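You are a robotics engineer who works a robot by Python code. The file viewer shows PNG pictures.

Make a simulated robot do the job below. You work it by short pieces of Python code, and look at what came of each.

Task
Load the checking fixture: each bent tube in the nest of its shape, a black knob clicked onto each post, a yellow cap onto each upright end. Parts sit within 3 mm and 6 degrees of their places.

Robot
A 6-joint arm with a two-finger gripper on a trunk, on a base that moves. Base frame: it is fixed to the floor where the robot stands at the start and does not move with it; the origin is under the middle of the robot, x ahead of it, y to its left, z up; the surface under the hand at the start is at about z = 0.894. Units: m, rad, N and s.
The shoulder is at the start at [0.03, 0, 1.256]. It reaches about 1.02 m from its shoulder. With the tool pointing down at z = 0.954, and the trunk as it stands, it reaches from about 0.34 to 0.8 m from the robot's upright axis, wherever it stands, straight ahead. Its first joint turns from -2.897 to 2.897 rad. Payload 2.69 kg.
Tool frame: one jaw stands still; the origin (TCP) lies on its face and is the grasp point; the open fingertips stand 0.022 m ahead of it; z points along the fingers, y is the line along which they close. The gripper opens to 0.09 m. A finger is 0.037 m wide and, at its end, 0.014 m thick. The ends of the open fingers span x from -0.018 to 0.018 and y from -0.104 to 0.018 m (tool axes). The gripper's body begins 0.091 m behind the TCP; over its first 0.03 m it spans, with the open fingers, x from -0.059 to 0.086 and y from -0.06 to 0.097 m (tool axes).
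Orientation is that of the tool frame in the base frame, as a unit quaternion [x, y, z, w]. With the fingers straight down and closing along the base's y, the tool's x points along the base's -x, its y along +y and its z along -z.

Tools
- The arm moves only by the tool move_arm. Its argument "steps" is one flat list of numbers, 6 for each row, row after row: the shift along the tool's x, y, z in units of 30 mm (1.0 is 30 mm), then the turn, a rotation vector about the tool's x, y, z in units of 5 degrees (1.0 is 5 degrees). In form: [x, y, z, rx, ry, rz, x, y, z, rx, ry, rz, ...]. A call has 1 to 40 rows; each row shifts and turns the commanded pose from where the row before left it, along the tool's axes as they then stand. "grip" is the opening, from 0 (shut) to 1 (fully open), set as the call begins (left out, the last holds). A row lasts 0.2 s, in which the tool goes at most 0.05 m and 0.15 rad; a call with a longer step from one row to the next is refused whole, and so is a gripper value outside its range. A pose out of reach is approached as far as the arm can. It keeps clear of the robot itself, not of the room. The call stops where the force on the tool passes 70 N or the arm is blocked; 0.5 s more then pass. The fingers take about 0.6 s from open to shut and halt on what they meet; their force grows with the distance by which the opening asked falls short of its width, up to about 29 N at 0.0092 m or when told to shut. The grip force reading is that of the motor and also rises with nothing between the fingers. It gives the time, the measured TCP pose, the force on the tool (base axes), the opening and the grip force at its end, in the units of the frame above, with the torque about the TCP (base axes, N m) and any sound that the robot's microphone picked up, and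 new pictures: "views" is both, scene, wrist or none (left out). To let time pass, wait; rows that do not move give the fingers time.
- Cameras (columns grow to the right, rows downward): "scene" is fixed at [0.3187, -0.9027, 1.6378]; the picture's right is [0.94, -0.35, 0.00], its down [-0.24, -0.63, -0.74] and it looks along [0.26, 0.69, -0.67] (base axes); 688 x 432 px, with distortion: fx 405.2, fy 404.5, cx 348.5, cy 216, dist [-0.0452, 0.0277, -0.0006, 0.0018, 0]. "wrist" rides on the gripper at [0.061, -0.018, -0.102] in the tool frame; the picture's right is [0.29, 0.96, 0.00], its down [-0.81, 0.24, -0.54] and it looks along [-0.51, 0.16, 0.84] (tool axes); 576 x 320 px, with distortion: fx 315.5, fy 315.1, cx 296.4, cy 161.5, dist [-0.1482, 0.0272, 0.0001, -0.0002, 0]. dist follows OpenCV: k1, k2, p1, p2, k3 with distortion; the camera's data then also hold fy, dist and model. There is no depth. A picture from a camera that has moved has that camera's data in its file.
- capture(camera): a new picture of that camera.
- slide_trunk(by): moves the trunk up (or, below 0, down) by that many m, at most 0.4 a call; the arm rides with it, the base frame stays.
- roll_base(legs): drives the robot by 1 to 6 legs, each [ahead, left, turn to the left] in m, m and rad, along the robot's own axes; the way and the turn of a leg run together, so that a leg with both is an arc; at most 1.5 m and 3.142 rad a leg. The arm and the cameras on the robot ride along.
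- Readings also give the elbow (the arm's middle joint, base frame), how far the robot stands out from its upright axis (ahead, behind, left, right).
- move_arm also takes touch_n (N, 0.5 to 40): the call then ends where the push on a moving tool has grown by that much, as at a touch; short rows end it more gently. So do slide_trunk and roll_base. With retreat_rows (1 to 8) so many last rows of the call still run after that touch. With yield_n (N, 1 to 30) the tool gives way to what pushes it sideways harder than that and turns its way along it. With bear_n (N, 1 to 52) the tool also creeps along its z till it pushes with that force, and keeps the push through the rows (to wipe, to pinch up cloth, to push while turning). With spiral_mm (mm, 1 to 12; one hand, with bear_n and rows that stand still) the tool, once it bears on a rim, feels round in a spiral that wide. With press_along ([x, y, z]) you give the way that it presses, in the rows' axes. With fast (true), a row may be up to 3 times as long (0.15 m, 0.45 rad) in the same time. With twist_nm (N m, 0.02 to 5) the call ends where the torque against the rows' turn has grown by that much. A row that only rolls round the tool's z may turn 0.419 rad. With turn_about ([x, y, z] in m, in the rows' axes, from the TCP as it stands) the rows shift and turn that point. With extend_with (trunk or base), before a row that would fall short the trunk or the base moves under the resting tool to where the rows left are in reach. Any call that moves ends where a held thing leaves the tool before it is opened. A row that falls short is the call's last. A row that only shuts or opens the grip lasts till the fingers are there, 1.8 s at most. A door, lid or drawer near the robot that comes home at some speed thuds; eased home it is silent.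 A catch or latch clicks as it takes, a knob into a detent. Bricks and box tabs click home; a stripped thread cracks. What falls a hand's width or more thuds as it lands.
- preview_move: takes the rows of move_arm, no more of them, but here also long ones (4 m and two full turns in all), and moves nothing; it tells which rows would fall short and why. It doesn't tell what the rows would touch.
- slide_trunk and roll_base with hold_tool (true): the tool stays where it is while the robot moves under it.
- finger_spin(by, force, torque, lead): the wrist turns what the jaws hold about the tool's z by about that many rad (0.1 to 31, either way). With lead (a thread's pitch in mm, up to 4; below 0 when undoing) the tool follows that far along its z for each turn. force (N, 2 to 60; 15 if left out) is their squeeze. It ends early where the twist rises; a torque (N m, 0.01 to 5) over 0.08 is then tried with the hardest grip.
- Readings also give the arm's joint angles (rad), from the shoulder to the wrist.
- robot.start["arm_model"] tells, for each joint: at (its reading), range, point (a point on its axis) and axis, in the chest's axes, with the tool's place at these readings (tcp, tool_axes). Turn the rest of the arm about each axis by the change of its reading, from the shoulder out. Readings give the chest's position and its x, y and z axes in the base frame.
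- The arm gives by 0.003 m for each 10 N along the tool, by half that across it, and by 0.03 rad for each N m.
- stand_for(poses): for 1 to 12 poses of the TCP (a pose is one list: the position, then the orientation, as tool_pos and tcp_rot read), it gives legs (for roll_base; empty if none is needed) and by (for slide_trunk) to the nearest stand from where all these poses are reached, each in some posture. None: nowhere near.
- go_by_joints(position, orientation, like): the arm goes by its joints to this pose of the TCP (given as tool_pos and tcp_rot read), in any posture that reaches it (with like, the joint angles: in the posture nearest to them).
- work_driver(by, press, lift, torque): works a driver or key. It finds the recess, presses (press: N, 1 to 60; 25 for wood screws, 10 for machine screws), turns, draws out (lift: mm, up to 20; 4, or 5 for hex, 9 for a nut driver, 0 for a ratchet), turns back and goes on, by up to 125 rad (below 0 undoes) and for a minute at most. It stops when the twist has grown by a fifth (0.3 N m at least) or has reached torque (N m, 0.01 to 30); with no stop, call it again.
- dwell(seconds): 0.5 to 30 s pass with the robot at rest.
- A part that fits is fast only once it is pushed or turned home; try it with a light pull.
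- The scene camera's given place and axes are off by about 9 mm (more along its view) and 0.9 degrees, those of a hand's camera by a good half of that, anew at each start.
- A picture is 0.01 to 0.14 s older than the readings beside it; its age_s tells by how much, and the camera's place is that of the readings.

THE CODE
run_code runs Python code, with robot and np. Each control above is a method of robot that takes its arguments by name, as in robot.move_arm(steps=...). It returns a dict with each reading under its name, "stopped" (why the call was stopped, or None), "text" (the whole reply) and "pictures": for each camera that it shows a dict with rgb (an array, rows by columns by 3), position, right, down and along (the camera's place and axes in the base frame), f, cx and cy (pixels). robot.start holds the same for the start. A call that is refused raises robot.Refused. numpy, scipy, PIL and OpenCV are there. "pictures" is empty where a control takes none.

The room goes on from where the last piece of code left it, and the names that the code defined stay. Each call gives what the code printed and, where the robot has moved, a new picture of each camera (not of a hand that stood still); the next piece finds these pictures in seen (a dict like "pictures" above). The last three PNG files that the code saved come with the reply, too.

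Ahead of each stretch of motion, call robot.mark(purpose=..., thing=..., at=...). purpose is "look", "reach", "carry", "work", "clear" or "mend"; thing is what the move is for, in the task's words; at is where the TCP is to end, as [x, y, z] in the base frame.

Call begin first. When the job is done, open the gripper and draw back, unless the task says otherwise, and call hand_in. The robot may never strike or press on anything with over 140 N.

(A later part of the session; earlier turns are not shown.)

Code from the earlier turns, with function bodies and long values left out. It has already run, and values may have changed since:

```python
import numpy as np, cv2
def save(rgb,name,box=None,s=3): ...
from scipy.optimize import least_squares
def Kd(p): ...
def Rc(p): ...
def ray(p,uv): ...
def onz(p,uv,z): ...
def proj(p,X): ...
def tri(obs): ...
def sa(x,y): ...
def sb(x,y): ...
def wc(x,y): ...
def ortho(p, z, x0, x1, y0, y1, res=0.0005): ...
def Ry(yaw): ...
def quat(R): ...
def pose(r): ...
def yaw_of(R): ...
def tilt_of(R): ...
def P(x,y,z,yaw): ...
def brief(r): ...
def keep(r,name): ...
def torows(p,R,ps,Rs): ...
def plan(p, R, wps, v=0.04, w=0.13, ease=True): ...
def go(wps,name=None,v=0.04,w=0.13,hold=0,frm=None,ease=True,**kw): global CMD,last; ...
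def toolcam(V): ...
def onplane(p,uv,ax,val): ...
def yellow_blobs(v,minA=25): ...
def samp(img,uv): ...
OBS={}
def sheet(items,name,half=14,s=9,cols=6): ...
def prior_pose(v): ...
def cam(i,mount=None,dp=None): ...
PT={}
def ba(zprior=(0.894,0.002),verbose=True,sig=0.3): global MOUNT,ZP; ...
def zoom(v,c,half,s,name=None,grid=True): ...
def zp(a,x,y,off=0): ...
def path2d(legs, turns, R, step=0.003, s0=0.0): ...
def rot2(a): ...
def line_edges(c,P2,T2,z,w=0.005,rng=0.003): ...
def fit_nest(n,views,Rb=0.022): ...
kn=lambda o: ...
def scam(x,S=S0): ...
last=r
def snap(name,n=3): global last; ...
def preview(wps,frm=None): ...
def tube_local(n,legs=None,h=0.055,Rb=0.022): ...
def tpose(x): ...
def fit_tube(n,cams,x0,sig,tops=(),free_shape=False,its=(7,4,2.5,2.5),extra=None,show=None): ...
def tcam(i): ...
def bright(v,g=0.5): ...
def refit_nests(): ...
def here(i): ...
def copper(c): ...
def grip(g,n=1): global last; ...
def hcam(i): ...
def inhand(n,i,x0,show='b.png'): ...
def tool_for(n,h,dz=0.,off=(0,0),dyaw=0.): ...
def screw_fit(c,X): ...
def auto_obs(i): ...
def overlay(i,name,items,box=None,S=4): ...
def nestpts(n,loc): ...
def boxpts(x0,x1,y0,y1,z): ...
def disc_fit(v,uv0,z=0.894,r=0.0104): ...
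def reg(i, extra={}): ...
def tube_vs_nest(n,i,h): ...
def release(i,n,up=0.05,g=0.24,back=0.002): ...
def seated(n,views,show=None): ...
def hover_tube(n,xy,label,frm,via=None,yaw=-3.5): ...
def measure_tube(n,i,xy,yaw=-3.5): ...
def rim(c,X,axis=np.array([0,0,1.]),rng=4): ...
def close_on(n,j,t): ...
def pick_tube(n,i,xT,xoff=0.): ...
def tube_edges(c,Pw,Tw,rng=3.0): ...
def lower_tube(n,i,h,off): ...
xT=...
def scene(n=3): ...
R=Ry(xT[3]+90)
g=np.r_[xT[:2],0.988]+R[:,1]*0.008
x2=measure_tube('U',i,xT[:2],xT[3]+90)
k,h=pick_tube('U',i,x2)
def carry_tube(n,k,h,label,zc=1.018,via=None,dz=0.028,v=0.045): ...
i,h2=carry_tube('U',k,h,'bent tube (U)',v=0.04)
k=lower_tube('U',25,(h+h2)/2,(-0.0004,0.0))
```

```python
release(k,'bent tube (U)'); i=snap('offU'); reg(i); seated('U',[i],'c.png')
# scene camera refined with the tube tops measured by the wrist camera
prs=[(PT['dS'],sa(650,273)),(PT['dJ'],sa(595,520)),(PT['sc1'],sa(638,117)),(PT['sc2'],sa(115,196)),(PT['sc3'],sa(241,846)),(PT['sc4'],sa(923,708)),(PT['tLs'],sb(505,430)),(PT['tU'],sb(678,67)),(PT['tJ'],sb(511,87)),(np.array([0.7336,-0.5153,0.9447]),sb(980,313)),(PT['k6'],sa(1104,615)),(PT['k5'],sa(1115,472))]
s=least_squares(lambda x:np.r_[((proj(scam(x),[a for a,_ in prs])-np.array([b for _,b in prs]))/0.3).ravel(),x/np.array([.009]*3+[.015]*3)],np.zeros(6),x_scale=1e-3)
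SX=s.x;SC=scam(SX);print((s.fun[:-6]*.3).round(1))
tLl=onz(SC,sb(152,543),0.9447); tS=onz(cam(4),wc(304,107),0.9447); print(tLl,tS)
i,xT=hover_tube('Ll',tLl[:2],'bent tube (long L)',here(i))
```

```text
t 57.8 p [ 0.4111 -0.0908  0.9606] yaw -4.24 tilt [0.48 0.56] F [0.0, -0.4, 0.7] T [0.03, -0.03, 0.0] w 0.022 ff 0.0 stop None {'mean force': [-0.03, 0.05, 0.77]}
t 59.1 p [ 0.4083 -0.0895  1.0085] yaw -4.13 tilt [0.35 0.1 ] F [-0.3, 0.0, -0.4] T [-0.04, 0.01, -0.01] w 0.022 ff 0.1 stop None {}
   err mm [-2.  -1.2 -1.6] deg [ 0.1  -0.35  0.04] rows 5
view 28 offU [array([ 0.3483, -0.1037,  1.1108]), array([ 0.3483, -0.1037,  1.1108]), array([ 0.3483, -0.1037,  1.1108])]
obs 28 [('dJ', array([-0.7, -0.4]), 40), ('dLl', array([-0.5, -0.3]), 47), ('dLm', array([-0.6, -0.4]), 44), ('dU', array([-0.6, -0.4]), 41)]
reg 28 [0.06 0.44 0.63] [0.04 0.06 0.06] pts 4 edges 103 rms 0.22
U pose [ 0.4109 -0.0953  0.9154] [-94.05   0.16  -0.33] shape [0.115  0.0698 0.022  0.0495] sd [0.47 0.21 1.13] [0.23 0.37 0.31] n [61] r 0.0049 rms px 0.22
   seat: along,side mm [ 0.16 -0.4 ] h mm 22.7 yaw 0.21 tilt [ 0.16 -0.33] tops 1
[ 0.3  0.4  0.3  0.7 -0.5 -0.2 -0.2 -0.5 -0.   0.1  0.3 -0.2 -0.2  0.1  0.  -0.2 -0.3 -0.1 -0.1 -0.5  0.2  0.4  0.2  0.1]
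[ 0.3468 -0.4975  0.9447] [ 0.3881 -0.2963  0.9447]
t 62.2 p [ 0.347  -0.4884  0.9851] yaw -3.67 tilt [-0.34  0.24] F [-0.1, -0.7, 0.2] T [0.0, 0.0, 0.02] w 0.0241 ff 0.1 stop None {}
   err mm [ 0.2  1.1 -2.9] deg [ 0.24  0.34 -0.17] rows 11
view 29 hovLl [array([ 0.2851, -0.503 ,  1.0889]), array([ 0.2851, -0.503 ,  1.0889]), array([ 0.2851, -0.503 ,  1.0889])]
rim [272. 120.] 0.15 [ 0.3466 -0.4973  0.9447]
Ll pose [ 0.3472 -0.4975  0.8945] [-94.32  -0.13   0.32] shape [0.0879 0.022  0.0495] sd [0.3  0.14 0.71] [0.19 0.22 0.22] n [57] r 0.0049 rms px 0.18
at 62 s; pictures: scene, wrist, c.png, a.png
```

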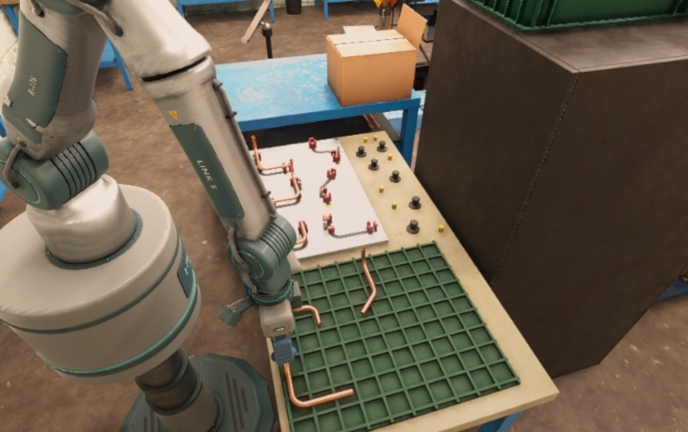

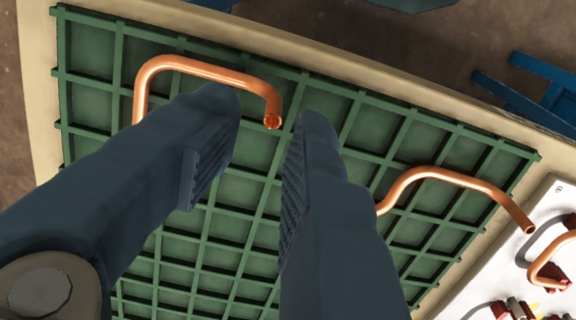

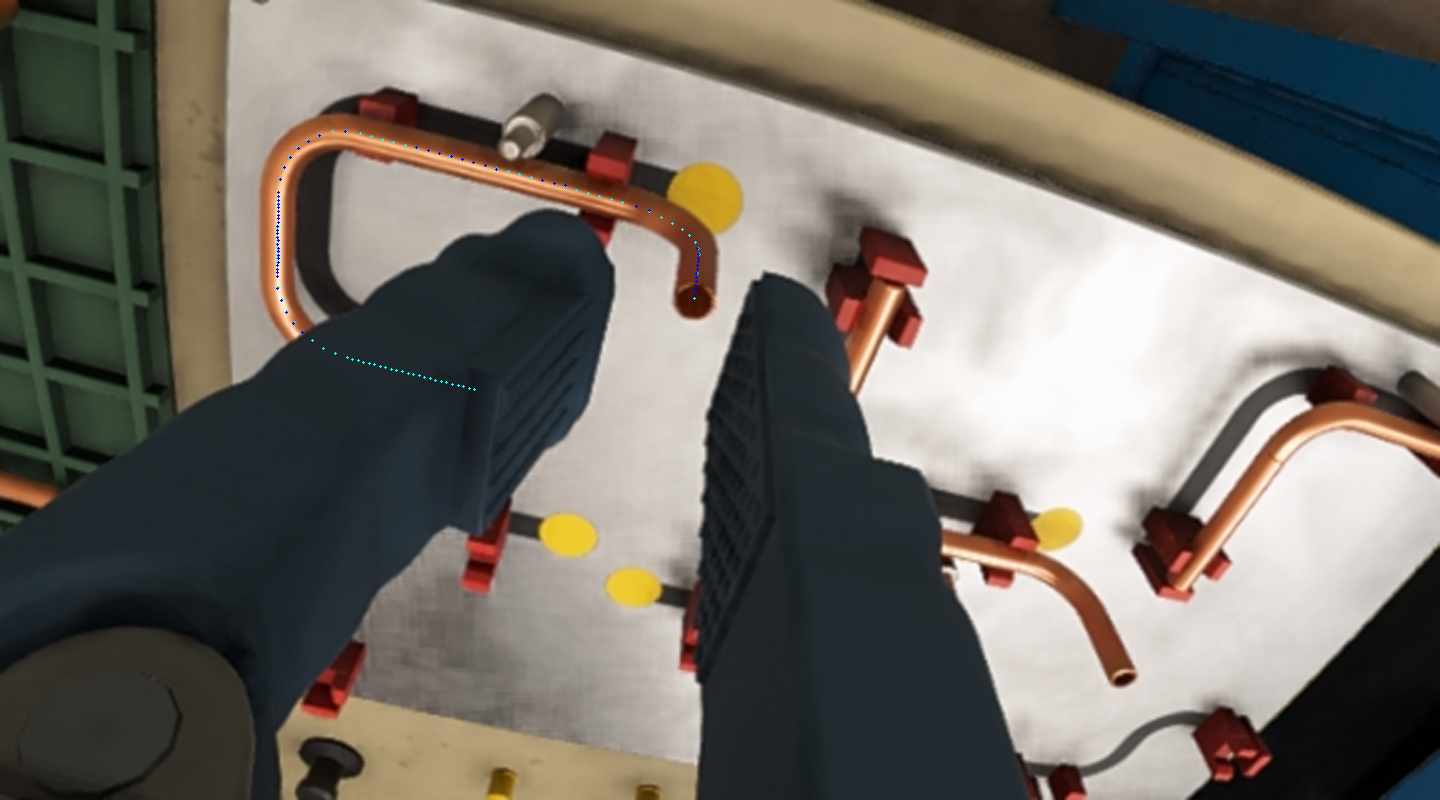

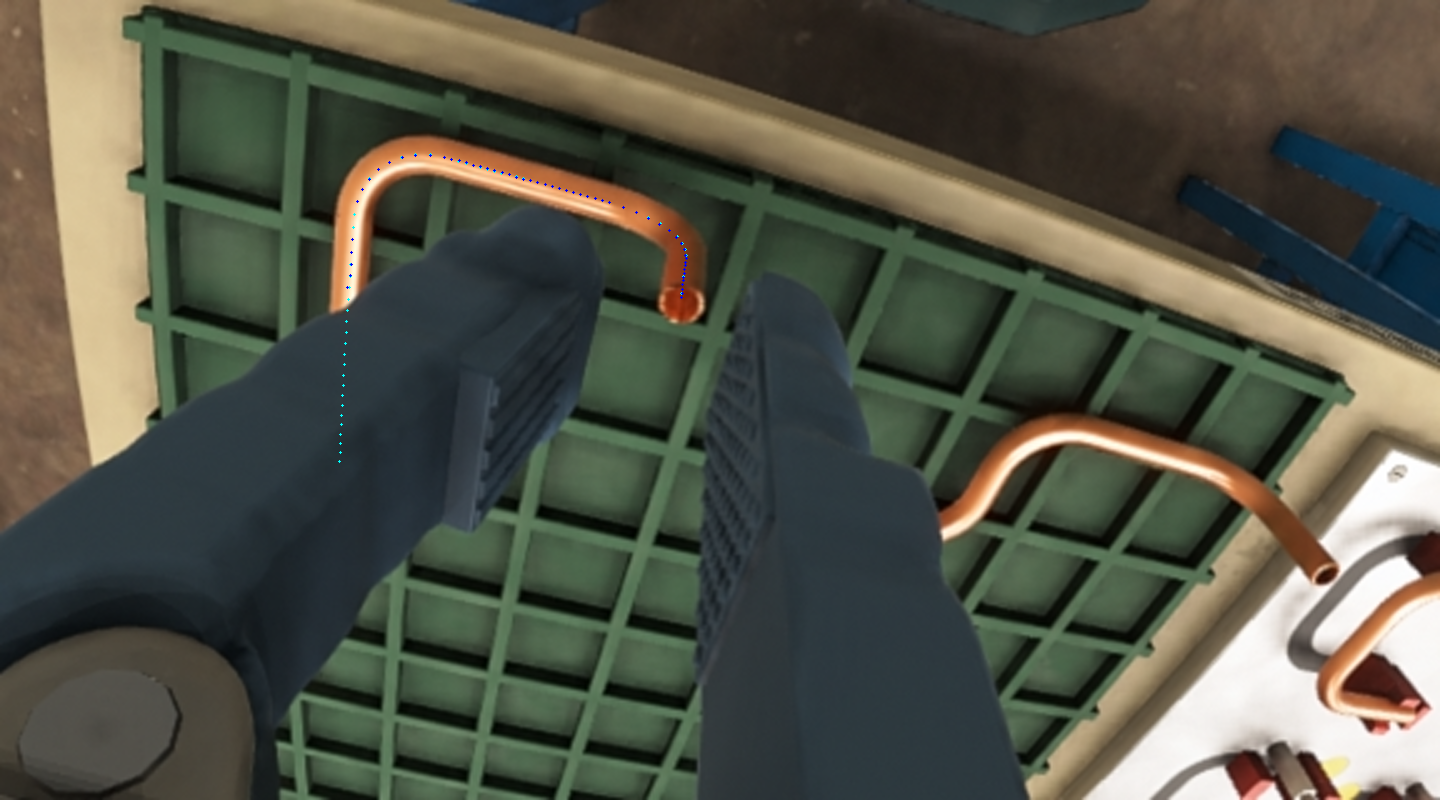

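```python
k,h=pick_tube('Ll',i,xT)
assert abs(h[3]+90)<2 and abs(h[4])<2.5 and abs(h[5])<2.5 and 0.007<last['grip_width']<0.01
i,h2=carry_tube('Ll',k,h,'bent tube (long L)')
```

```text
t 63.5 p [ 0.3485 -0.4919  0.9412] yaw -4.13 tilt [0.13 0.34] F [-0.1, -1.1, -0.1] T [-0.03, -0.01, 0.01] w 0.0241 ff 0.0 stop None {}
   err mm [ 0.9 -0.   1.2] deg [ 0.34 -0.13  0.19] rows 6
view 30 atLl [array([ 0.2867, -0.5082,  1.0438]), array([ 0.2867, -0.5082,  1.0438]), array([ 0.2867, -0.5082,  1.0438])]
Ll pose [ 0.3481 -0.498   0.895 ] [-94.48   0.11   0.1 ] shape [0.0879 0.022  0.0495] sd [0.31 0.12 0.62] [0.2  0.26 0.24] n [34] r 0.0048 rms px 0.18
tube in hand frame [-0.0004 -0.0053 -0.0462]
t 64.3 p [ 0.3489 -0.4915  0.941 ] yaw -4.13 tilt [0.13 0.34] F [0.6, -0.7, 0.8] T [0.04, -0.02, -0.01] w 0.008 ff 28.9 stop None {'mean force': [-0.08, -0.17, -0.35]}
view 31 grLl [array([ 0.2872, -0.508 ,  1.0437]), array([ 0.2872, -0.508 ,  1.0437]), array([ 0.2872, -0.508 ,  1.0437])]
Ll pose [-0.0009 -0.0046 -0.0463] [-90.58  -0.77  -0.82] shape [0.0879 0.022  0.0495] sd [0.39 0.19 0.64] [0.27 0.3  0.39] n [33] r 0.0049 rms px 0.22
   rim [279.  166.6] 0.24 pinch pt [-0.0006 -0.0043 -0.0213] top [-0.0002 -0.0039  0.0032]
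t 68.3 p [ 0.5502 -0.1169  0.9875] yaw -4.13 tilt [0.81 0.31] F [-0.3, 0.2, 0.0] T [0.02, 0.02, 0.0] w 0.008 ff 28.9 stop None {}
   err mm [-0.1 -0.2 -0.5] deg [-0.39  0.07 -0.41] rows 14
view 32 ovLl [array([ 0.4866, -0.1329,  1.0892]), array([ 0.4866, -0.1329,  1.0892]), array([ 0.4866, -0.1329,  1.0892])]
obs 32 [('dLl', array([-0.7, -0.2]), 59), ('dS', array([-0.9, -0.4]), 41)]
reg 32 [-0.05  0.46  0.31] [0.04 0.01 0.02] pts 2 edges 84 rms 0.23
Ll pose [-0.0008 -0.0048 -0.0463] [-90.48  -0.47  -0.76] shape [0.0879 0.022  0.0495] sd [0.37 0.19 0.63] [0.26 0.29 0.38] n [27] r 0.0048 rms px 0.20
   rim [278.  166.5] 0.56 pinch pt [-0.0005 -0.0046 -0.0213] top [-0.0002 -0.0044  0.0032]
tube vs nest: along,side mm [ 0.91 -0.17] dz mm 27.9 yaw -0.30 pitch,roll [-0.06  0.01]
at 68 s; pictures: scene, wrist, b.png
```

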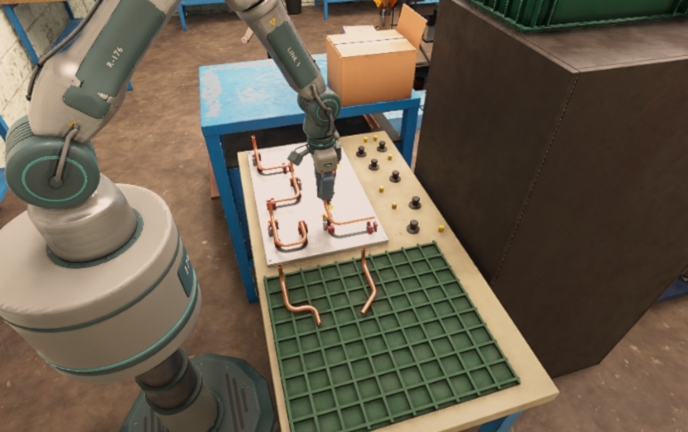

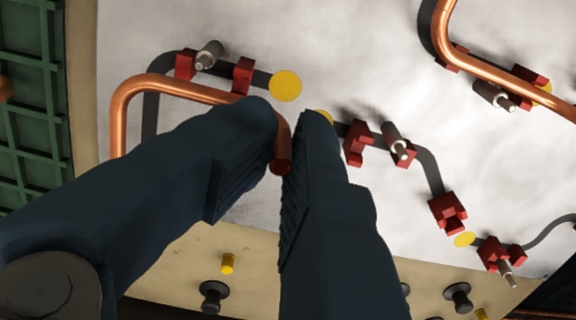

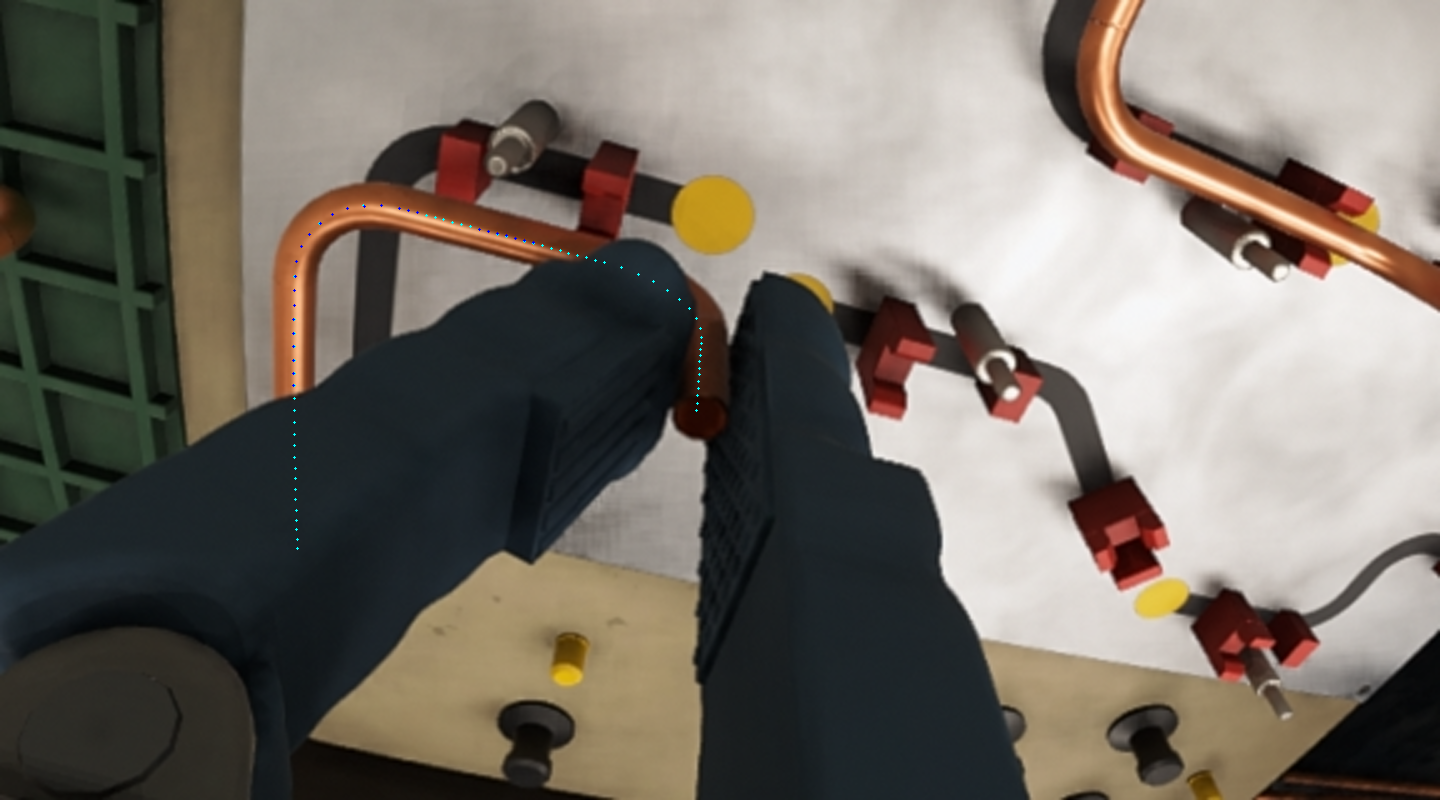

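```python
reg(32,{'pLl':wc(497,166),'pJ':wc(1010,393),'pLm':wc(1281,271)})
k=lower_tube('Ll',32,(h+h2)/2,(-0.0005,-0.0002))
```

```text
obs 32 [('dLl', array([ 0.1, -0. ]), 59), ('dS', array([-0.2, -0.1]), 40)]
reg 32 [0.11 0.75 0.46] [-0.01  0.05 -0.01] pts 5 edges 84 rms 0.39
t 69.2 p [ 0.5497 -0.1162  0.9744] yaw -3.55 tilt [0.83 0.89] F [-1.0, -0.3, -0.9] T [0.03, 0.01, -0.04] w 0.008 ff 29.4 stop None {}
   err mm [-0.4 -0.2 -0. ] deg [0.33 0.   0.22] rows 4
view 33 nearLl [array([ 0.485 , -0.1322,  1.0756]), array([ 0.485 , -0.1322,  1.0756]), array([ 0.485 , -0.1322,  1.0756])]
obs 33 [('dLl', array([ 0.8, -0.4]), 47), ('dS', array([ 0.3, -0.3]), 34)]
reg 33 [ 0.31 -0.33  0.01] [-0.02 -0.   -0.02] pts 2 edges 63 rms 0.23
tube vs nest: along,side mm [-0.14 -1.05] dz mm 14.2 yaw 0.18 pitch,roll [ 0.24 -0.07]
t 71.1 p [ 0.5491 -0.1151  0.9607] yaw -3.67 tilt [1.15 0.19] F [0.2, 0.8, 1.2] T [-0.03, -0.01, -0.03] w 0.008 ff 28.6 stop stopped in row 7: the force on the tool changed by as much as was asked; the commanded pose now lies on the row's line, as far along as the tool got {}
   err mm [-1.   0.9  2.8] deg [-0.37 -0.32  0.1 ] rows 7
view 34 inLl [array([ 0.4857, -0.1302,  1.0623]), array([ 0.4857, -0.1302,  1.0623]), array([ 0.4857, -0.1302,  1.0623])]
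obs 34 [('dLl', array([ 1.9, -0.8]), 41), ('dS', array([ 0.9, -0.5]), 33)]
reg 34 [ 0.55 -0.92  0.23] [-0.01 -0.01  0.01] pts 2 edges 61 rms 0.26
Ll pose [-0.0008 -0.0047 -0.0463] [-90.58  -0.39  -0.76] shape [0.0879 0.022  0.0495] sd [0.4  0.2  0.63] [0.3  0.31 0.43] n [22] r 0.0049 rms px 0.29
   rim [278.  166.5] 0.53 pinch pt [-0.0005 -0.0045 -0.0213] top [-0.0002 -0.0044  0.0032]
tube vs nest: along,side mm [ 0.08 -0.07] dz mm 1.1 yaw 0.13 pitch,roll [-0.21  0.37]
at 71 s; pictures: scene, wrist, a.png
```

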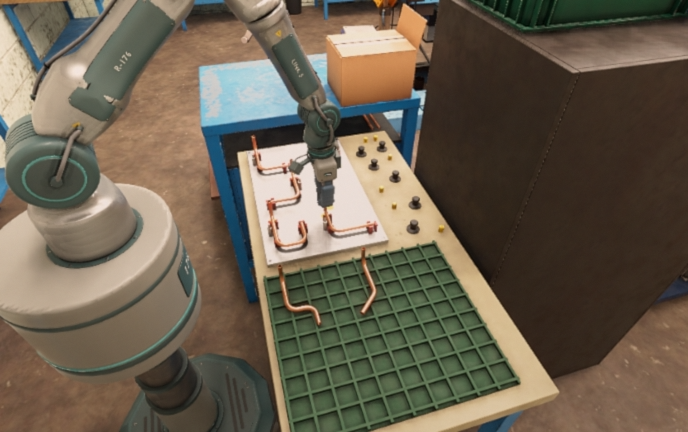

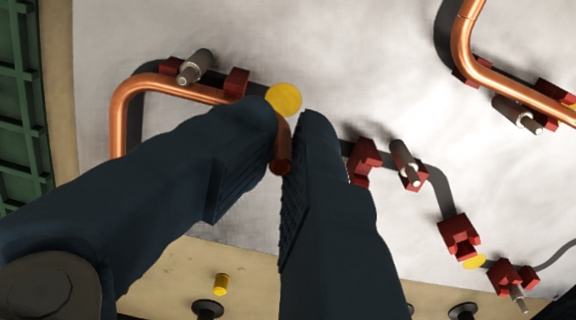

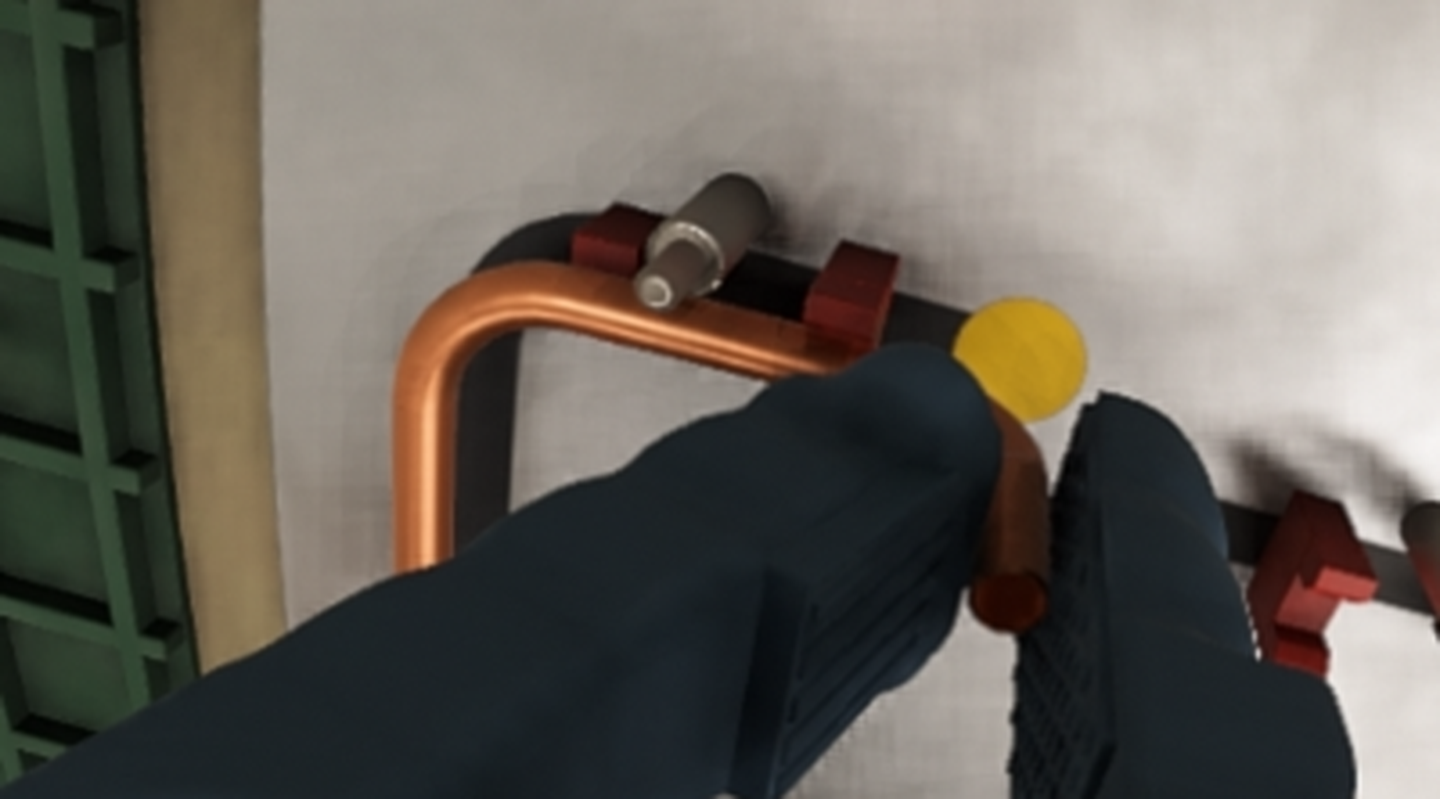

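```python
print(onplane(tcam(4),[(325,114),(338,140),(341,156),(349,183),(368,187),(376,220)],0,0.018))
release(k,'bent tube (long L)'); i=snap('offLl'); reg(i); seated('Ll',[i],'c.png')
i,xT=hover_tube('J',PT['tJ'][:2],'bent tube (45 degree)',here(i))
```

```text
[[ 0.018   0.0116  0.0208]
 [ 0.018   0.0148 -0.0025]
 [ 0.018   0.0143 -0.0148]
 [ 0.018   0.0147 -0.031 ]
 [ 0.018   0.0213 -0.0306]
 [ 0.018   0.0203 -0.0462]]
t 71.8 p [ 0.5496 -0.115   0.9604] yaw -3.55 tilt [1.16 0.54] F [1.3, -0.7, -0.3] T [0.0, 0.04, -0.04] w 0.0218 ff 0.0 stop None {'mean force': [-0.31, -0.31, 0.55]}
t 73.1 p [ 0.5511 -0.1151  1.0114] yaw -3.67 tilt [0.13 0.34] F [-0.1, 0.0, -1.1] T [0.01, -0.01, 0.04] w 0.0218 ff 0.0 stop None {}
   err mm [ 1.1 -0.9  0.4] deg [ 0.34 -0.13 -0.09] rows 5
view 35 offLl [array([ 0.4894, -0.1291,  1.1133]), array([ 0.4894, -0.1291,  1.1133]), array([ 0.4894, -0.1291,  1.1133])]
obs 35 [('dJ', array([-0.1,  0. ]), 35), ('dLl', array([0.3, 0.3]), 41), ('dS', array([0. , 0.4]), 53)]
reg 35 [-0.05 -0.04 -0.21] [-0.03  0.03  0.04] pts 3 edges 82 rms 0.28
Ll pose [ 0.5497 -0.1206  0.9154] [-94.28   0.05  -0.34] shape [0.0879 0.022  0.0495] sd [0.56 0.25 1.4 ] [0.37 0.48 0.4 ] n [36] r 0.0049 rms px 0.29
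   seat: along,side mm [-0.07 -0.06] h mm 22.8 yaw 0.03 tilt [ 0.05 -0.34] tops 1
t 75.6 p [ 0.5826 -0.301   0.9862] yaw -3.55 tilt [-0.34  0.13] F [0.4, -0.3, -0.1] T [0.03, -0.02, 0.02] w 0.0238 ff 0.0 stop None {}
   err mm [ 0.8  2.3 -1.8] deg [ 0.12  0.34 -0.05] rows 7
view 36 hovJ [array([ 0.5204, -0.3157,  1.0894]), array([ 0.5204, -0.3157,  1.0894]), array([ 0.5204, -0.3157,  1.0894])]
rim [272.1 120.2] 0.26 [ 0.5825 -0.3101  0.9447]
J pose [ 0.5833 -0.3101  0.8946] [-94.43  -0.08   0.6 ] shape [0.0901 0.022  0.0495] sd [0.23 0.15 0.73] [0.18 0.21 0.26] n [60] r 0.0048 rms px 0.24
at 76 s; pictures: scene, wrist, c.png, a.png
```

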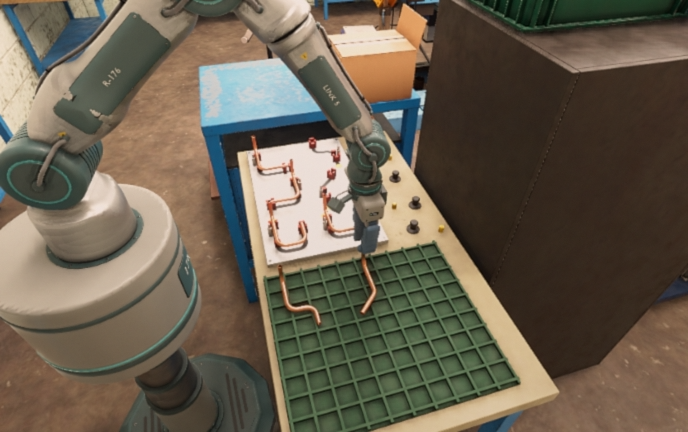

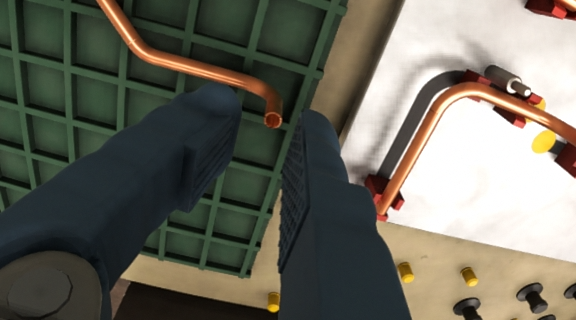

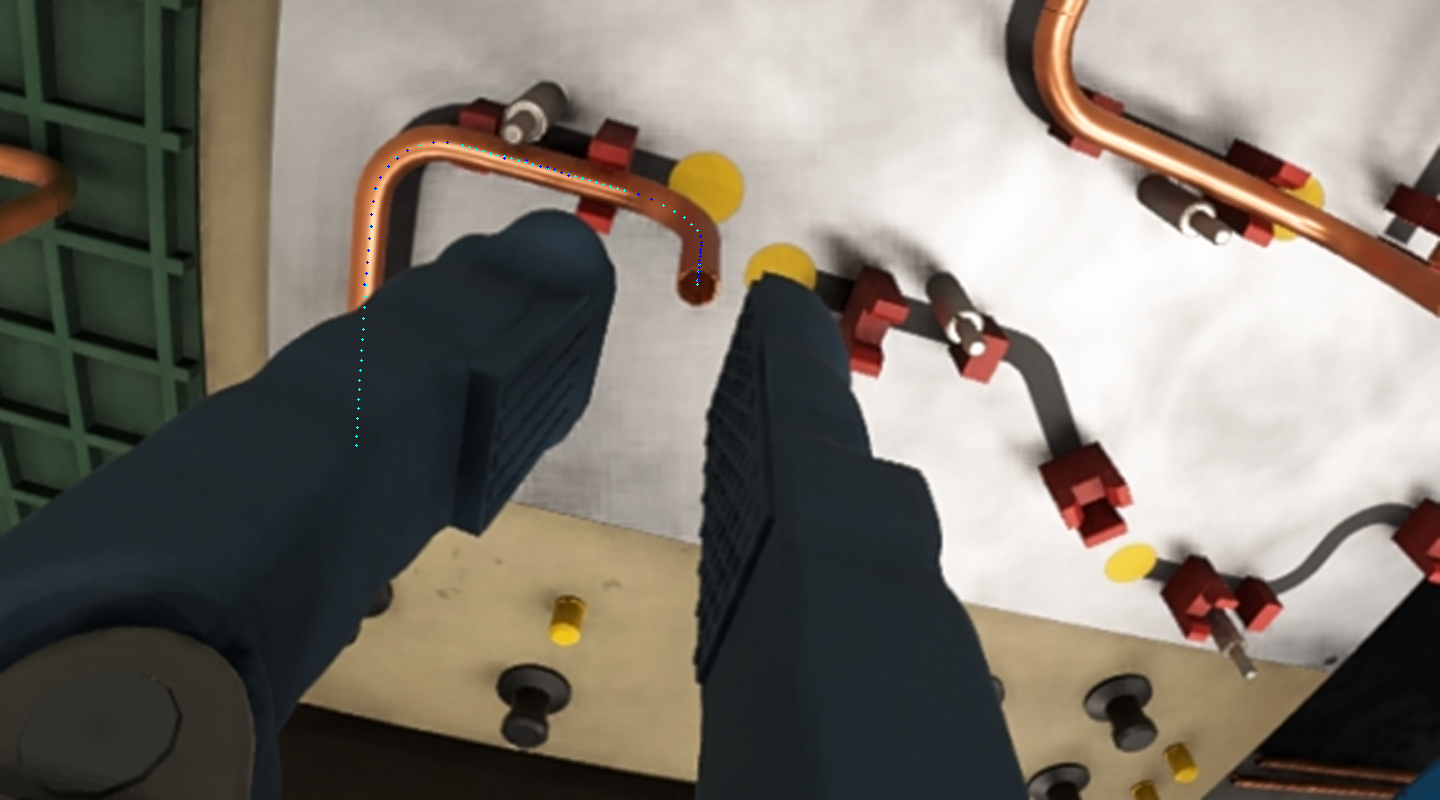

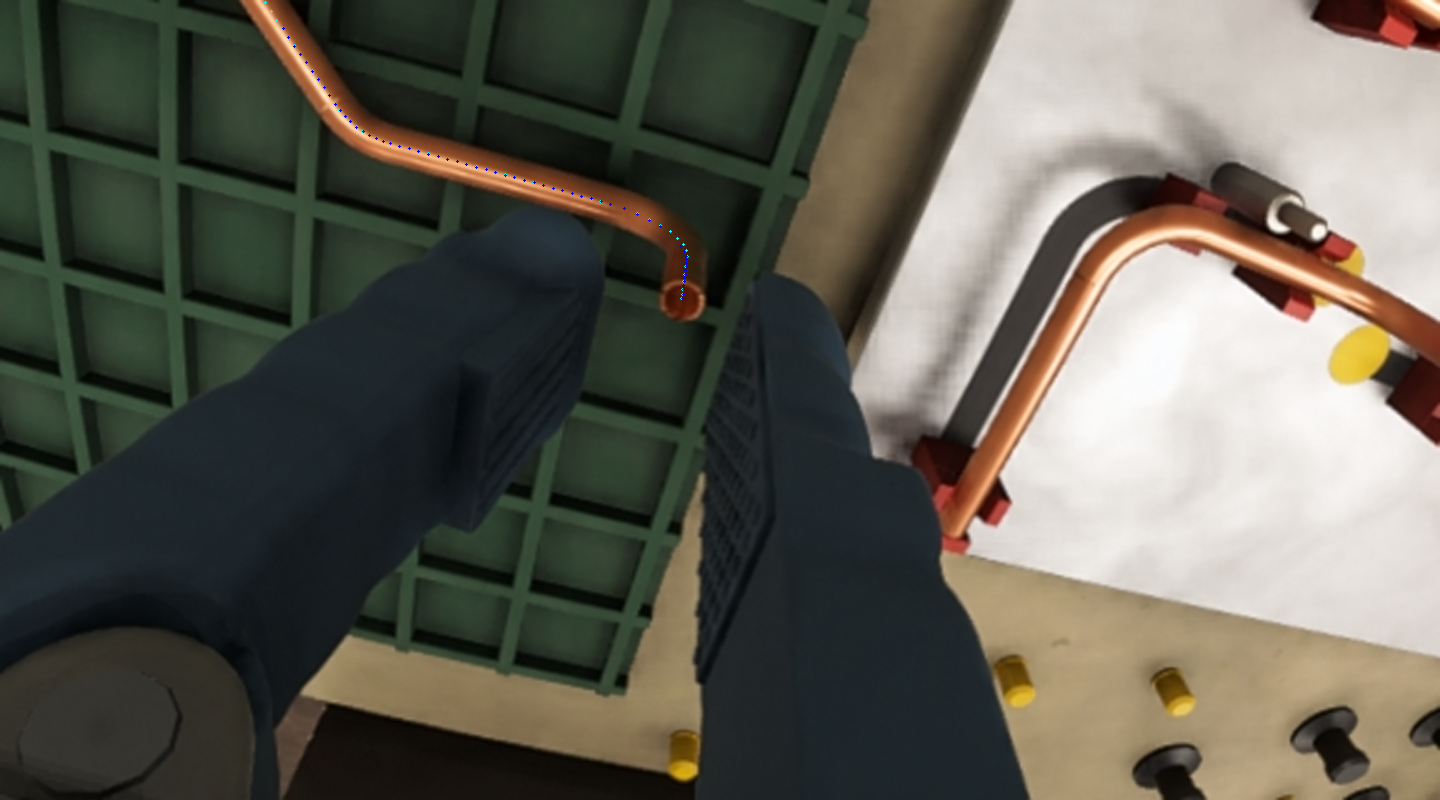

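```python
k,h=pick_tube('J',i,xT,xoff=-0.004)
assert abs(h[3]+90)<2 and abs(h[4])<2.5 and abs(h[5])<2.5 and 0.007<last['grip_width']<0.01
def carry_turn(n,k,h,label,zc=1.036,dz=0.028):
    p0,R_=here(k); p,R=tool_for(n,h,dz); robot.mark(purpose='carry',thing=label,at=list(tool_for(n,h,0)[0]))
    y0=yaw_of(R_); y1=yaw_of(R)%360; L=lambda f,z:np.r_[p0[:2]+(p[:2]-p0[:2])*f,z]
    w=[(p0+[0,0,0.025],R_),(L(0.05,1.01),Ry(y0+15)),(L(0.2,zc),Ry(y0+40)),(L(0.55,zc),Ry(y0+100)),(L(0.99,zc),Ry(y1-3)),(p,R)]
    preview(w,frm=(p0,R_))
    go(w,frm=(p0,R_),v=0.04,w=0.143,hold=1); i=snap('ov'+n); reg(i); h2=inhand(n,i,h); tube_vs_nest(n,i,h2); return i,h2
i,h2=carry_turn('J',k,h,'bent tube (45 degree)')
```

```text
t 77.0 p [ 0.5786 -0.3053  0.9408] yaw -4.36 tilt [ 0.11 -0.  ] F [0.0, 0.4, 0.0] T [0.01, 0.0, 0.01] w 0.0238 ff 0.1 stop None {}
   err mm [-1.2 -1.1  0.7] deg [-0.   -0.11  0.07] rows 6
view 37 atJ [array([ 0.5181, -0.3193,  1.0434]), array([ 0.5181, -0.3193,  1.0434]), array([ 0.5181, -0.3193,  1.0434])]
J pose [ 0.5835 -0.311   0.8946] [-94.52   0.12   0.2 ] shape [0.0901 0.022  0.0495] sd [0.32 0.18 0.64] [0.22 0.24 0.27] n [34] r 0.0047 rms px 0.19
tube in hand frame [ 0.0045 -0.0052 -0.0461]
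t 77.8 p [ 0.5782 -0.3052  0.941 ] yaw -4.36 tilt [ 0.11 -0.  ] F [-0.4, -0.5, -0.2] T [0.03, 0.0, -0.04] w 0.0081 ff 29.0 stop None {'mean force': [0.0, 0.33, 0.01]}
view 38 grJ [array([ 0.5178, -0.3193,  1.0435]), array([ 0.5178, -0.3193,  1.0435]), array([ 0.5178, -0.3193,  1.0435])]
J pose [ 0.0046 -0.0046 -0.0461] [-89.73  -0.37   0.16] shape [0.0901 0.022  0.0495] sd [0.38 0.21 0.61] [0.32 0.3  0.31] n [39] r 0.0047 rms px 0.15
   rim [275.3 175.9] 0.09 pinch pt [ 0.0045 -0.0044 -0.0211] top [ 0.0045 -0.0043  0.0034]
every row is in reach
t 83.9 p [ 0.5759 -0.0968  0.9874] yaw 175.30 tilt [ 0.32 -0.59] F [0.5, 0.4, -0.4] T [-0.04, 0.07, 0.01] w 0.0081 ff 28.8 stop None {}
   err mm [-0.2  0.  -0.4] deg [-0.2  -0.19 -0.14] rows 26
view 39 ovJ [array([ 0.6374, -0.0824,  1.0909]), array([ 0.6374, -0.0824,  1.0909]), array([ 0.6374, -0.0824,  1.0909])]
obs 39 [('dJ', array([ 0.1, -1.5]), 49), ('dLm', array([-0.5, -1.2]), 33)]
reg 39 [-0.96 -0.19 -0.03] [-0.01  0.   -0.  ] pts 2 edges 61 rms 0.17
J pose [ 0.0046 -0.0044 -0.046 ] [-89.9   -0.37  -0.13] shape [0.0901 0.022  0.0495] sd [0.42 0.22 0.62] [0.36 0.31 0.37] n [33] r 0.0046 rms px 0.17
   rim [275.7 176.5] 0.79 pinch pt [ 0.0046 -0.0042 -0.021 ] top [ 0.0047 -0.004   0.0035]
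tube vs nest: along,side mm [-0.45  0.82] dz mm 27.9 yaw -0.41 pitch,roll [ 0.11 -0.55]
at 84 s; pictures: scene, wrist, b.png
```

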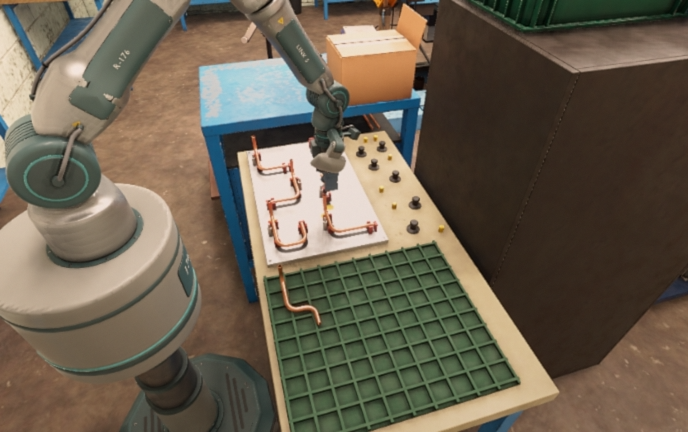

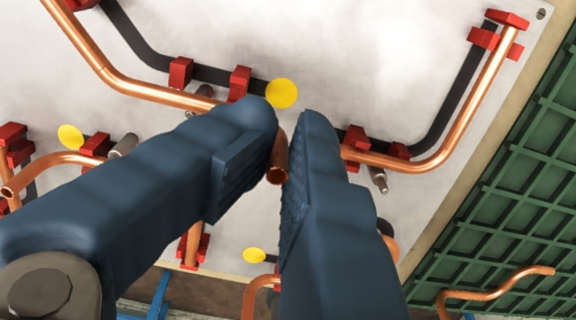

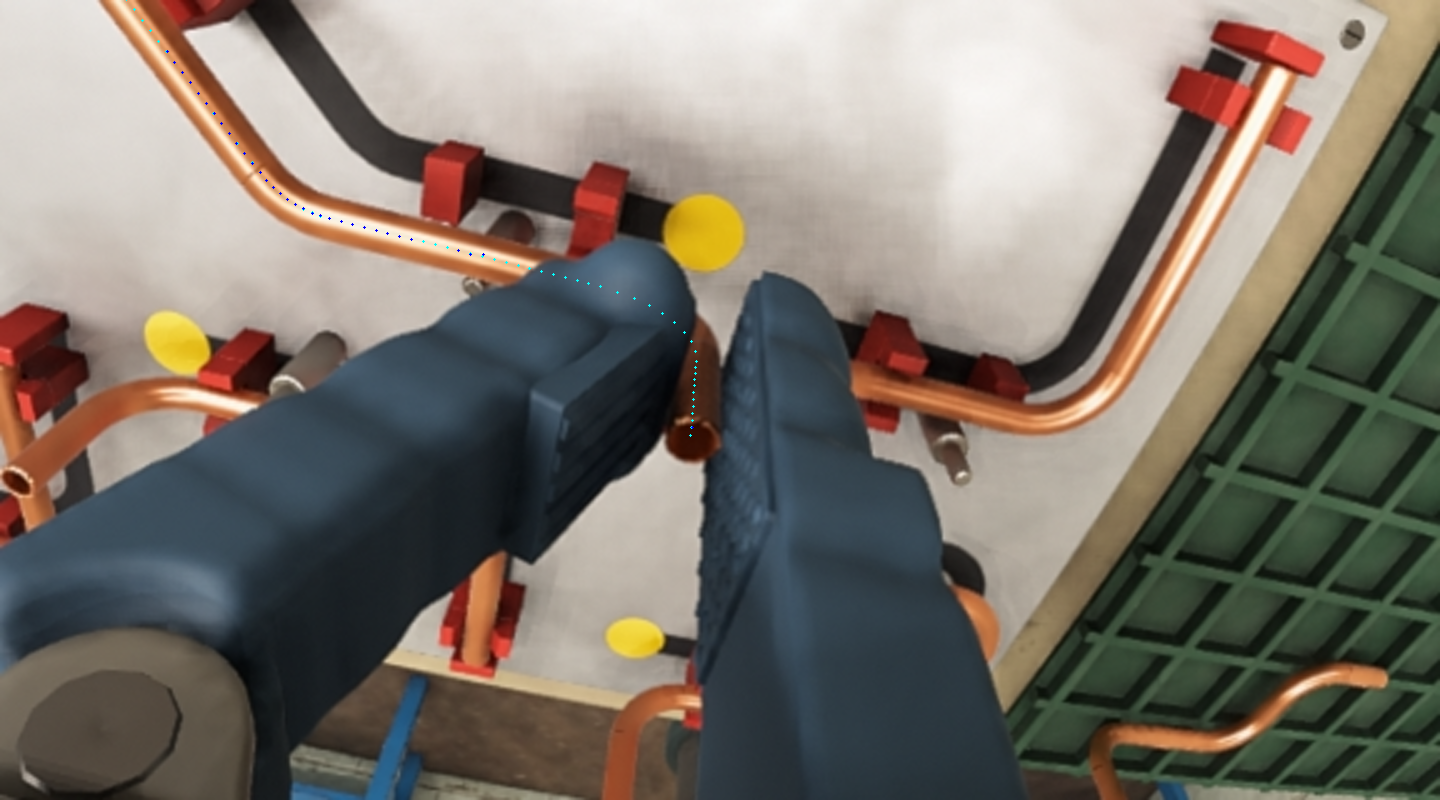

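```python
reg(39,{'pLl':wc(961,477),'sc4':wc(1353,35),'dU':wc(635,637)})
k=lower_tube('J',39,(h+h2)/2,(-0.0006,0.0001))
```

```text
obs 39 [('dJ', array([ 0.2, -0.1]), 49), ('dLm', array([-0. , -0.2]), 33)]
reg 39 [-1.1  -0.16 -0.1 ] [-0.02  0.01 -0.05] pts 5 edges 65 rms 0.31
t 84.8 p [ 0.5778 -0.0971  0.9738] yaw 175.53 tilt [-0.13 -0.45] F [-0.7, -0.8, -0.8] T [-0.01, 0.0, 0.0] w 0.0081 ff 29.3 stop None {}
   err mm [ 1.8  0.2 -0.4] deg [-0.08  0.12  0.  ] rows 4
view 40 nearJ [array([ 0.64  , -0.0822,  1.0768]), array([ 0.64  , -0.0822,  1.0768]), array([ 0.64  , -0.0822,  1.0768])]
obs 40 [('dJ', array([-0.9, -1.9]), 42), ('dLm', array([-1.3, -2. ]), 34), ('sc4', array([-0.8, -1.6]))]
reg 40 [-0.98 -0.88  0.4 ] [-0.03 -0.01  0.08] pts 3 edges 59 rms 0.18
tube vs nest: along,side mm [-0.94 -0.55] dz mm 14.8 yaw 0.10 pitch,roll [0.02 0.12]
t 86.8 p [ 0.5757 -0.0975  0.9609] yaw 175.53 tilt [-0.01 -0.34] F [0.4, -0.5, 1.5] T [0.03, 0.0, 0.01] w 0.0081 ff 29.0 stop stopped in row 7: the force on the tool changed by as much as was asked; the commanded pose now lies on the row's line, as far along as the tool got {}
   err mm [-0.3 -0.2  3.2] deg [0.03 0.   0.  ] rows 7
view 41 inJ [array([ 0.6395, -0.083 ,  1.0635]), array([ 0.6395, -0.083 ,  1.0635]), array([ 0.6395, -0.083 ,  1.0635])]
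obs 41 [('dJ', array([ 0.7, -1.4]), 29), ('dLm', array([-0.3, -1.4]), 35)]
reg 41 [-0.92  0.1   0.08] [-0.01 -0.03  0.05] pts 2 edges 30 rms 0.24
J pose [ 0.0046 -0.0045 -0.046 ] [-90.17  -0.6   -0.11] shape [0.0901 0.022  0.0495] sd [0.42 0.24 0.62] [0.38 0.34 0.37] n [25] r 0.0046 rms px 0.23
   rim [275.7 176.6] 0.76 pinch pt [ 0.0046 -0.0043 -0.021 ] top [ 0.0047 -0.004   0.0035]
tube vs nest: along,side mm [-0.58  0.55] dz mm 1.4 yaw -0.23 pitch,roll [-0.25 -0.09]
at 87 s; pictures: scene, wrist, a.png
```

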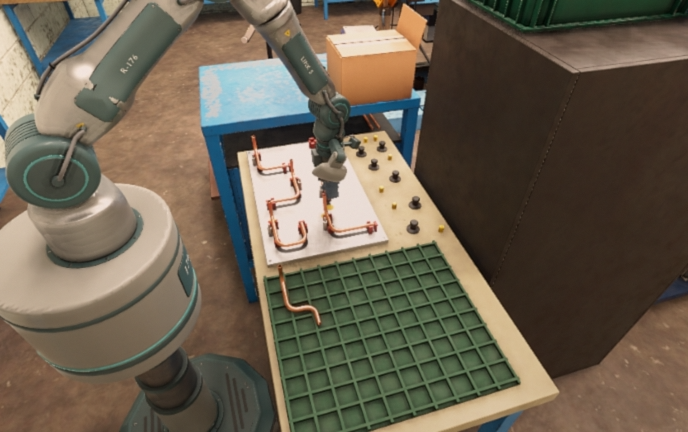

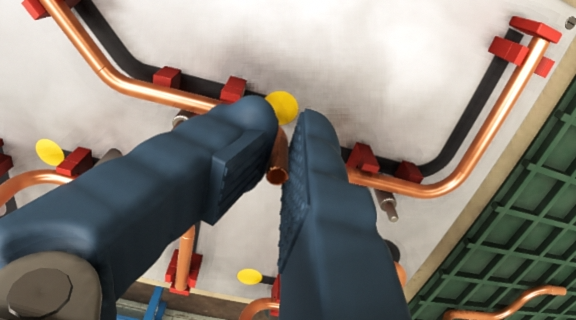

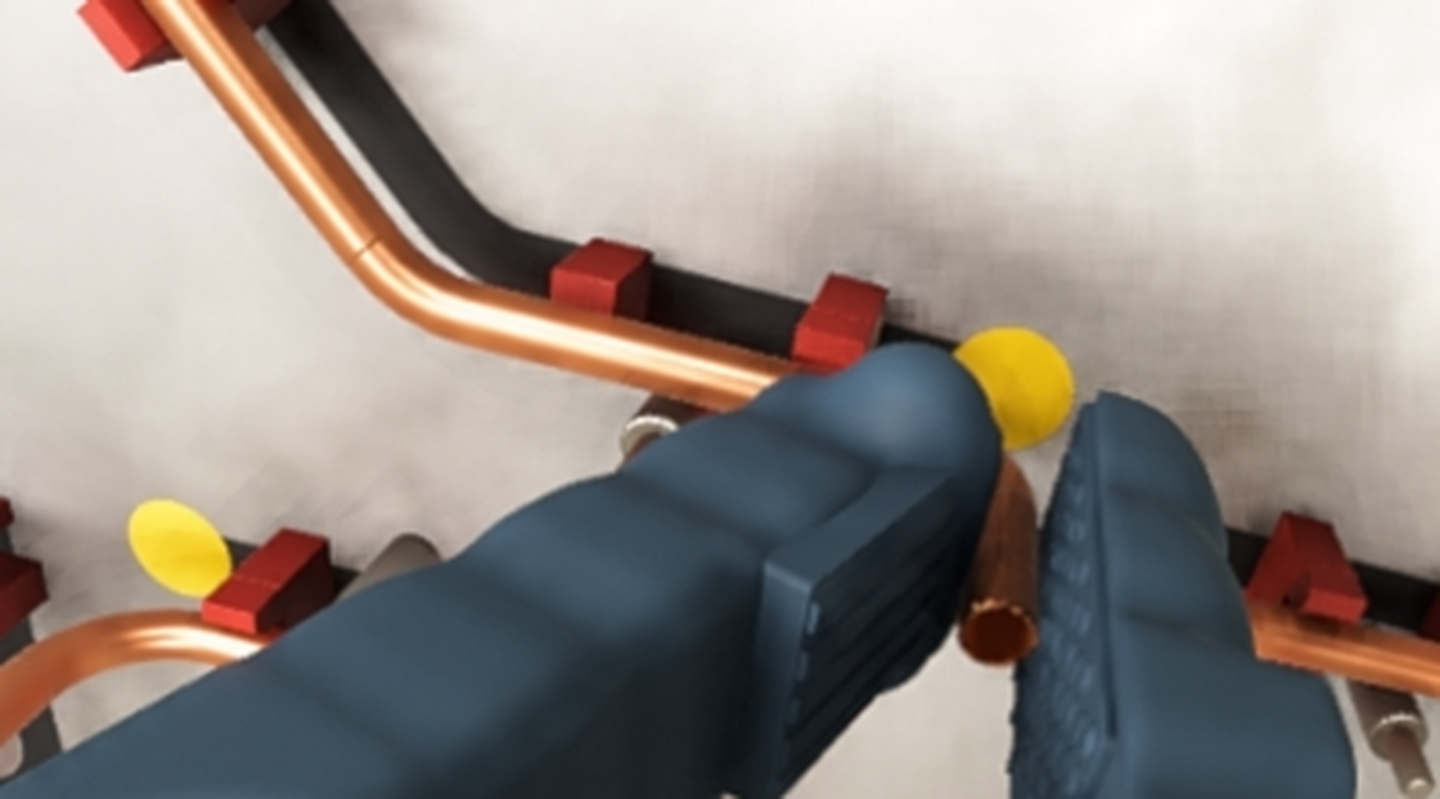

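```python
release(k,'bent tube (45 degree)',back=0.0015); i=snap('offJ'); reg(i); seated('J',[i],'c.png'); seated('Ll',[35,36,i])
p0,R_=here(i); g=np.array([tS[0],tS[1]+0.008,0.988]); L=lambda f,z:np.r_[p0[:2]+(g[:2]-p0[:2])*f,z]
robot.mark(purpose='reach',thing='bent tube (S)',at=[tS[0],tS[1]+0.0056,0.941])
go([(L(0.4,1.02),Ry(100)),(L(0.85,1.012),Ry(20)),(g,Ry(-4.2))],frm=(p0,R_),v=0.045,w=0.145,hold=1,grip=0.27); i=snap('hovS'); reg(i)
xT=measure_tube('S',i,tS[:2],-4.2)
```

```text
t 87.3 p [ 0.5754 -0.0974  0.9606] yaw 175.53 tilt [-0.13 -0.34] F [0.4, 0.3, -0.5] T [0.01, 0.0, -0.02] w 0.0223 ff 0.1 stop None {'mean force': [0.1, 0.03, 0.59]}
t 88.5 p [ 0.5767 -0.0989  1.0104] yaw 175.64 tilt [ 0.11 -0.  ] F [0.8, -0.3, 0.1] T [-0.01, -0.01, 0.01] w 0.0223 ff 0.2 stop None {}
   err mm [ 1.2 -0.1 -0.6] deg [-0.   -0.11 -0.01] rows 5
view 42 offJ [array([ 0.6385, -0.0854,  1.1138]), array([ 0.6385, -0.0854,  1.1138]), array([ 0.6385, -0.0854,  1.1138])]
obs 42 [('dJ', array([ 0.7, -1.5]), 41), ('dLm', array([ 0.3, -1.4]), 33)]
reg 42 [-1.07  0.21  0.3 ] [0.   0.02 0.  ] pts 2 edges 7 rms 0.16
J pose [ 0.5711 -0.0919  0.9139] [85.06 -0.56 -0.75] shape [0.0901 0.022  0.0495] sd [0.46 0.23 1.62] [0.34 0.4  0.62] n [35] r 0.0049 rms px 0.21
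   seat: along,side mm [0.24 0.85] h mm 21.3 yaw -0.65 tilt [-0.56 -0.75] tops 1
Ll pose [ 0.5495 -0.1203  0.9168] [-94.12   0.6    0.07] shape [0.0879 0.022  0.0495] sd [0.14 0.11 0.28] [0.12 0.19 0.16] n [35, 24, 26] r 0.0047 rms px 0.35
   seat: along,side mm [-0.36 -0.35] h mm 24.2 yaw 0.19 tilt [0.6  0.07] tops 1
t 94.3 p [ 0.3879 -0.2882  0.9885] yaw -4.24 tilt [-0.35 -0.1 ] F [-0.6, -0.2, 0.4] T [-0.03, 0.01, 0.01] w 0.0239 ff 0.0 stop None {}
   err mm [-0.2  0.1  0.5] deg [-0.1   0.35 -0.04] rows 24
view 43 hovS [array([ 0.3267, -0.3025,  1.0916]), array([ 0.3267, -0.3025,  1.0916]), array([ 0.3267, -0.3025,  1.0916])]
obs 43 [('dLl', array([ 0.4, -0.5]), 33), ('dU', array([ 0.8, -1.2]), 31), ('sc3', array([-0., -1.]))]
reg 43 [0.7  0.14 0.18] [ 0.01  0.01 -0.04] pts 3 edges 53 rms 0.41
rim [274.5 118.1] 0.58 [ 0.3885 -0.2965  0.9447]
S pose [ 0.3878 -0.2965  0.8956] [-94.21  -0.09  -0.39] shape [0.088  0.0558 0.022  0.0495] sd [0.22 0.13 0.58] [0.11 0.21 0.28] n [103] r 0.0047 rms px 0.23
at 94 s; pictures: scene, wrist, c.png, a.png
```

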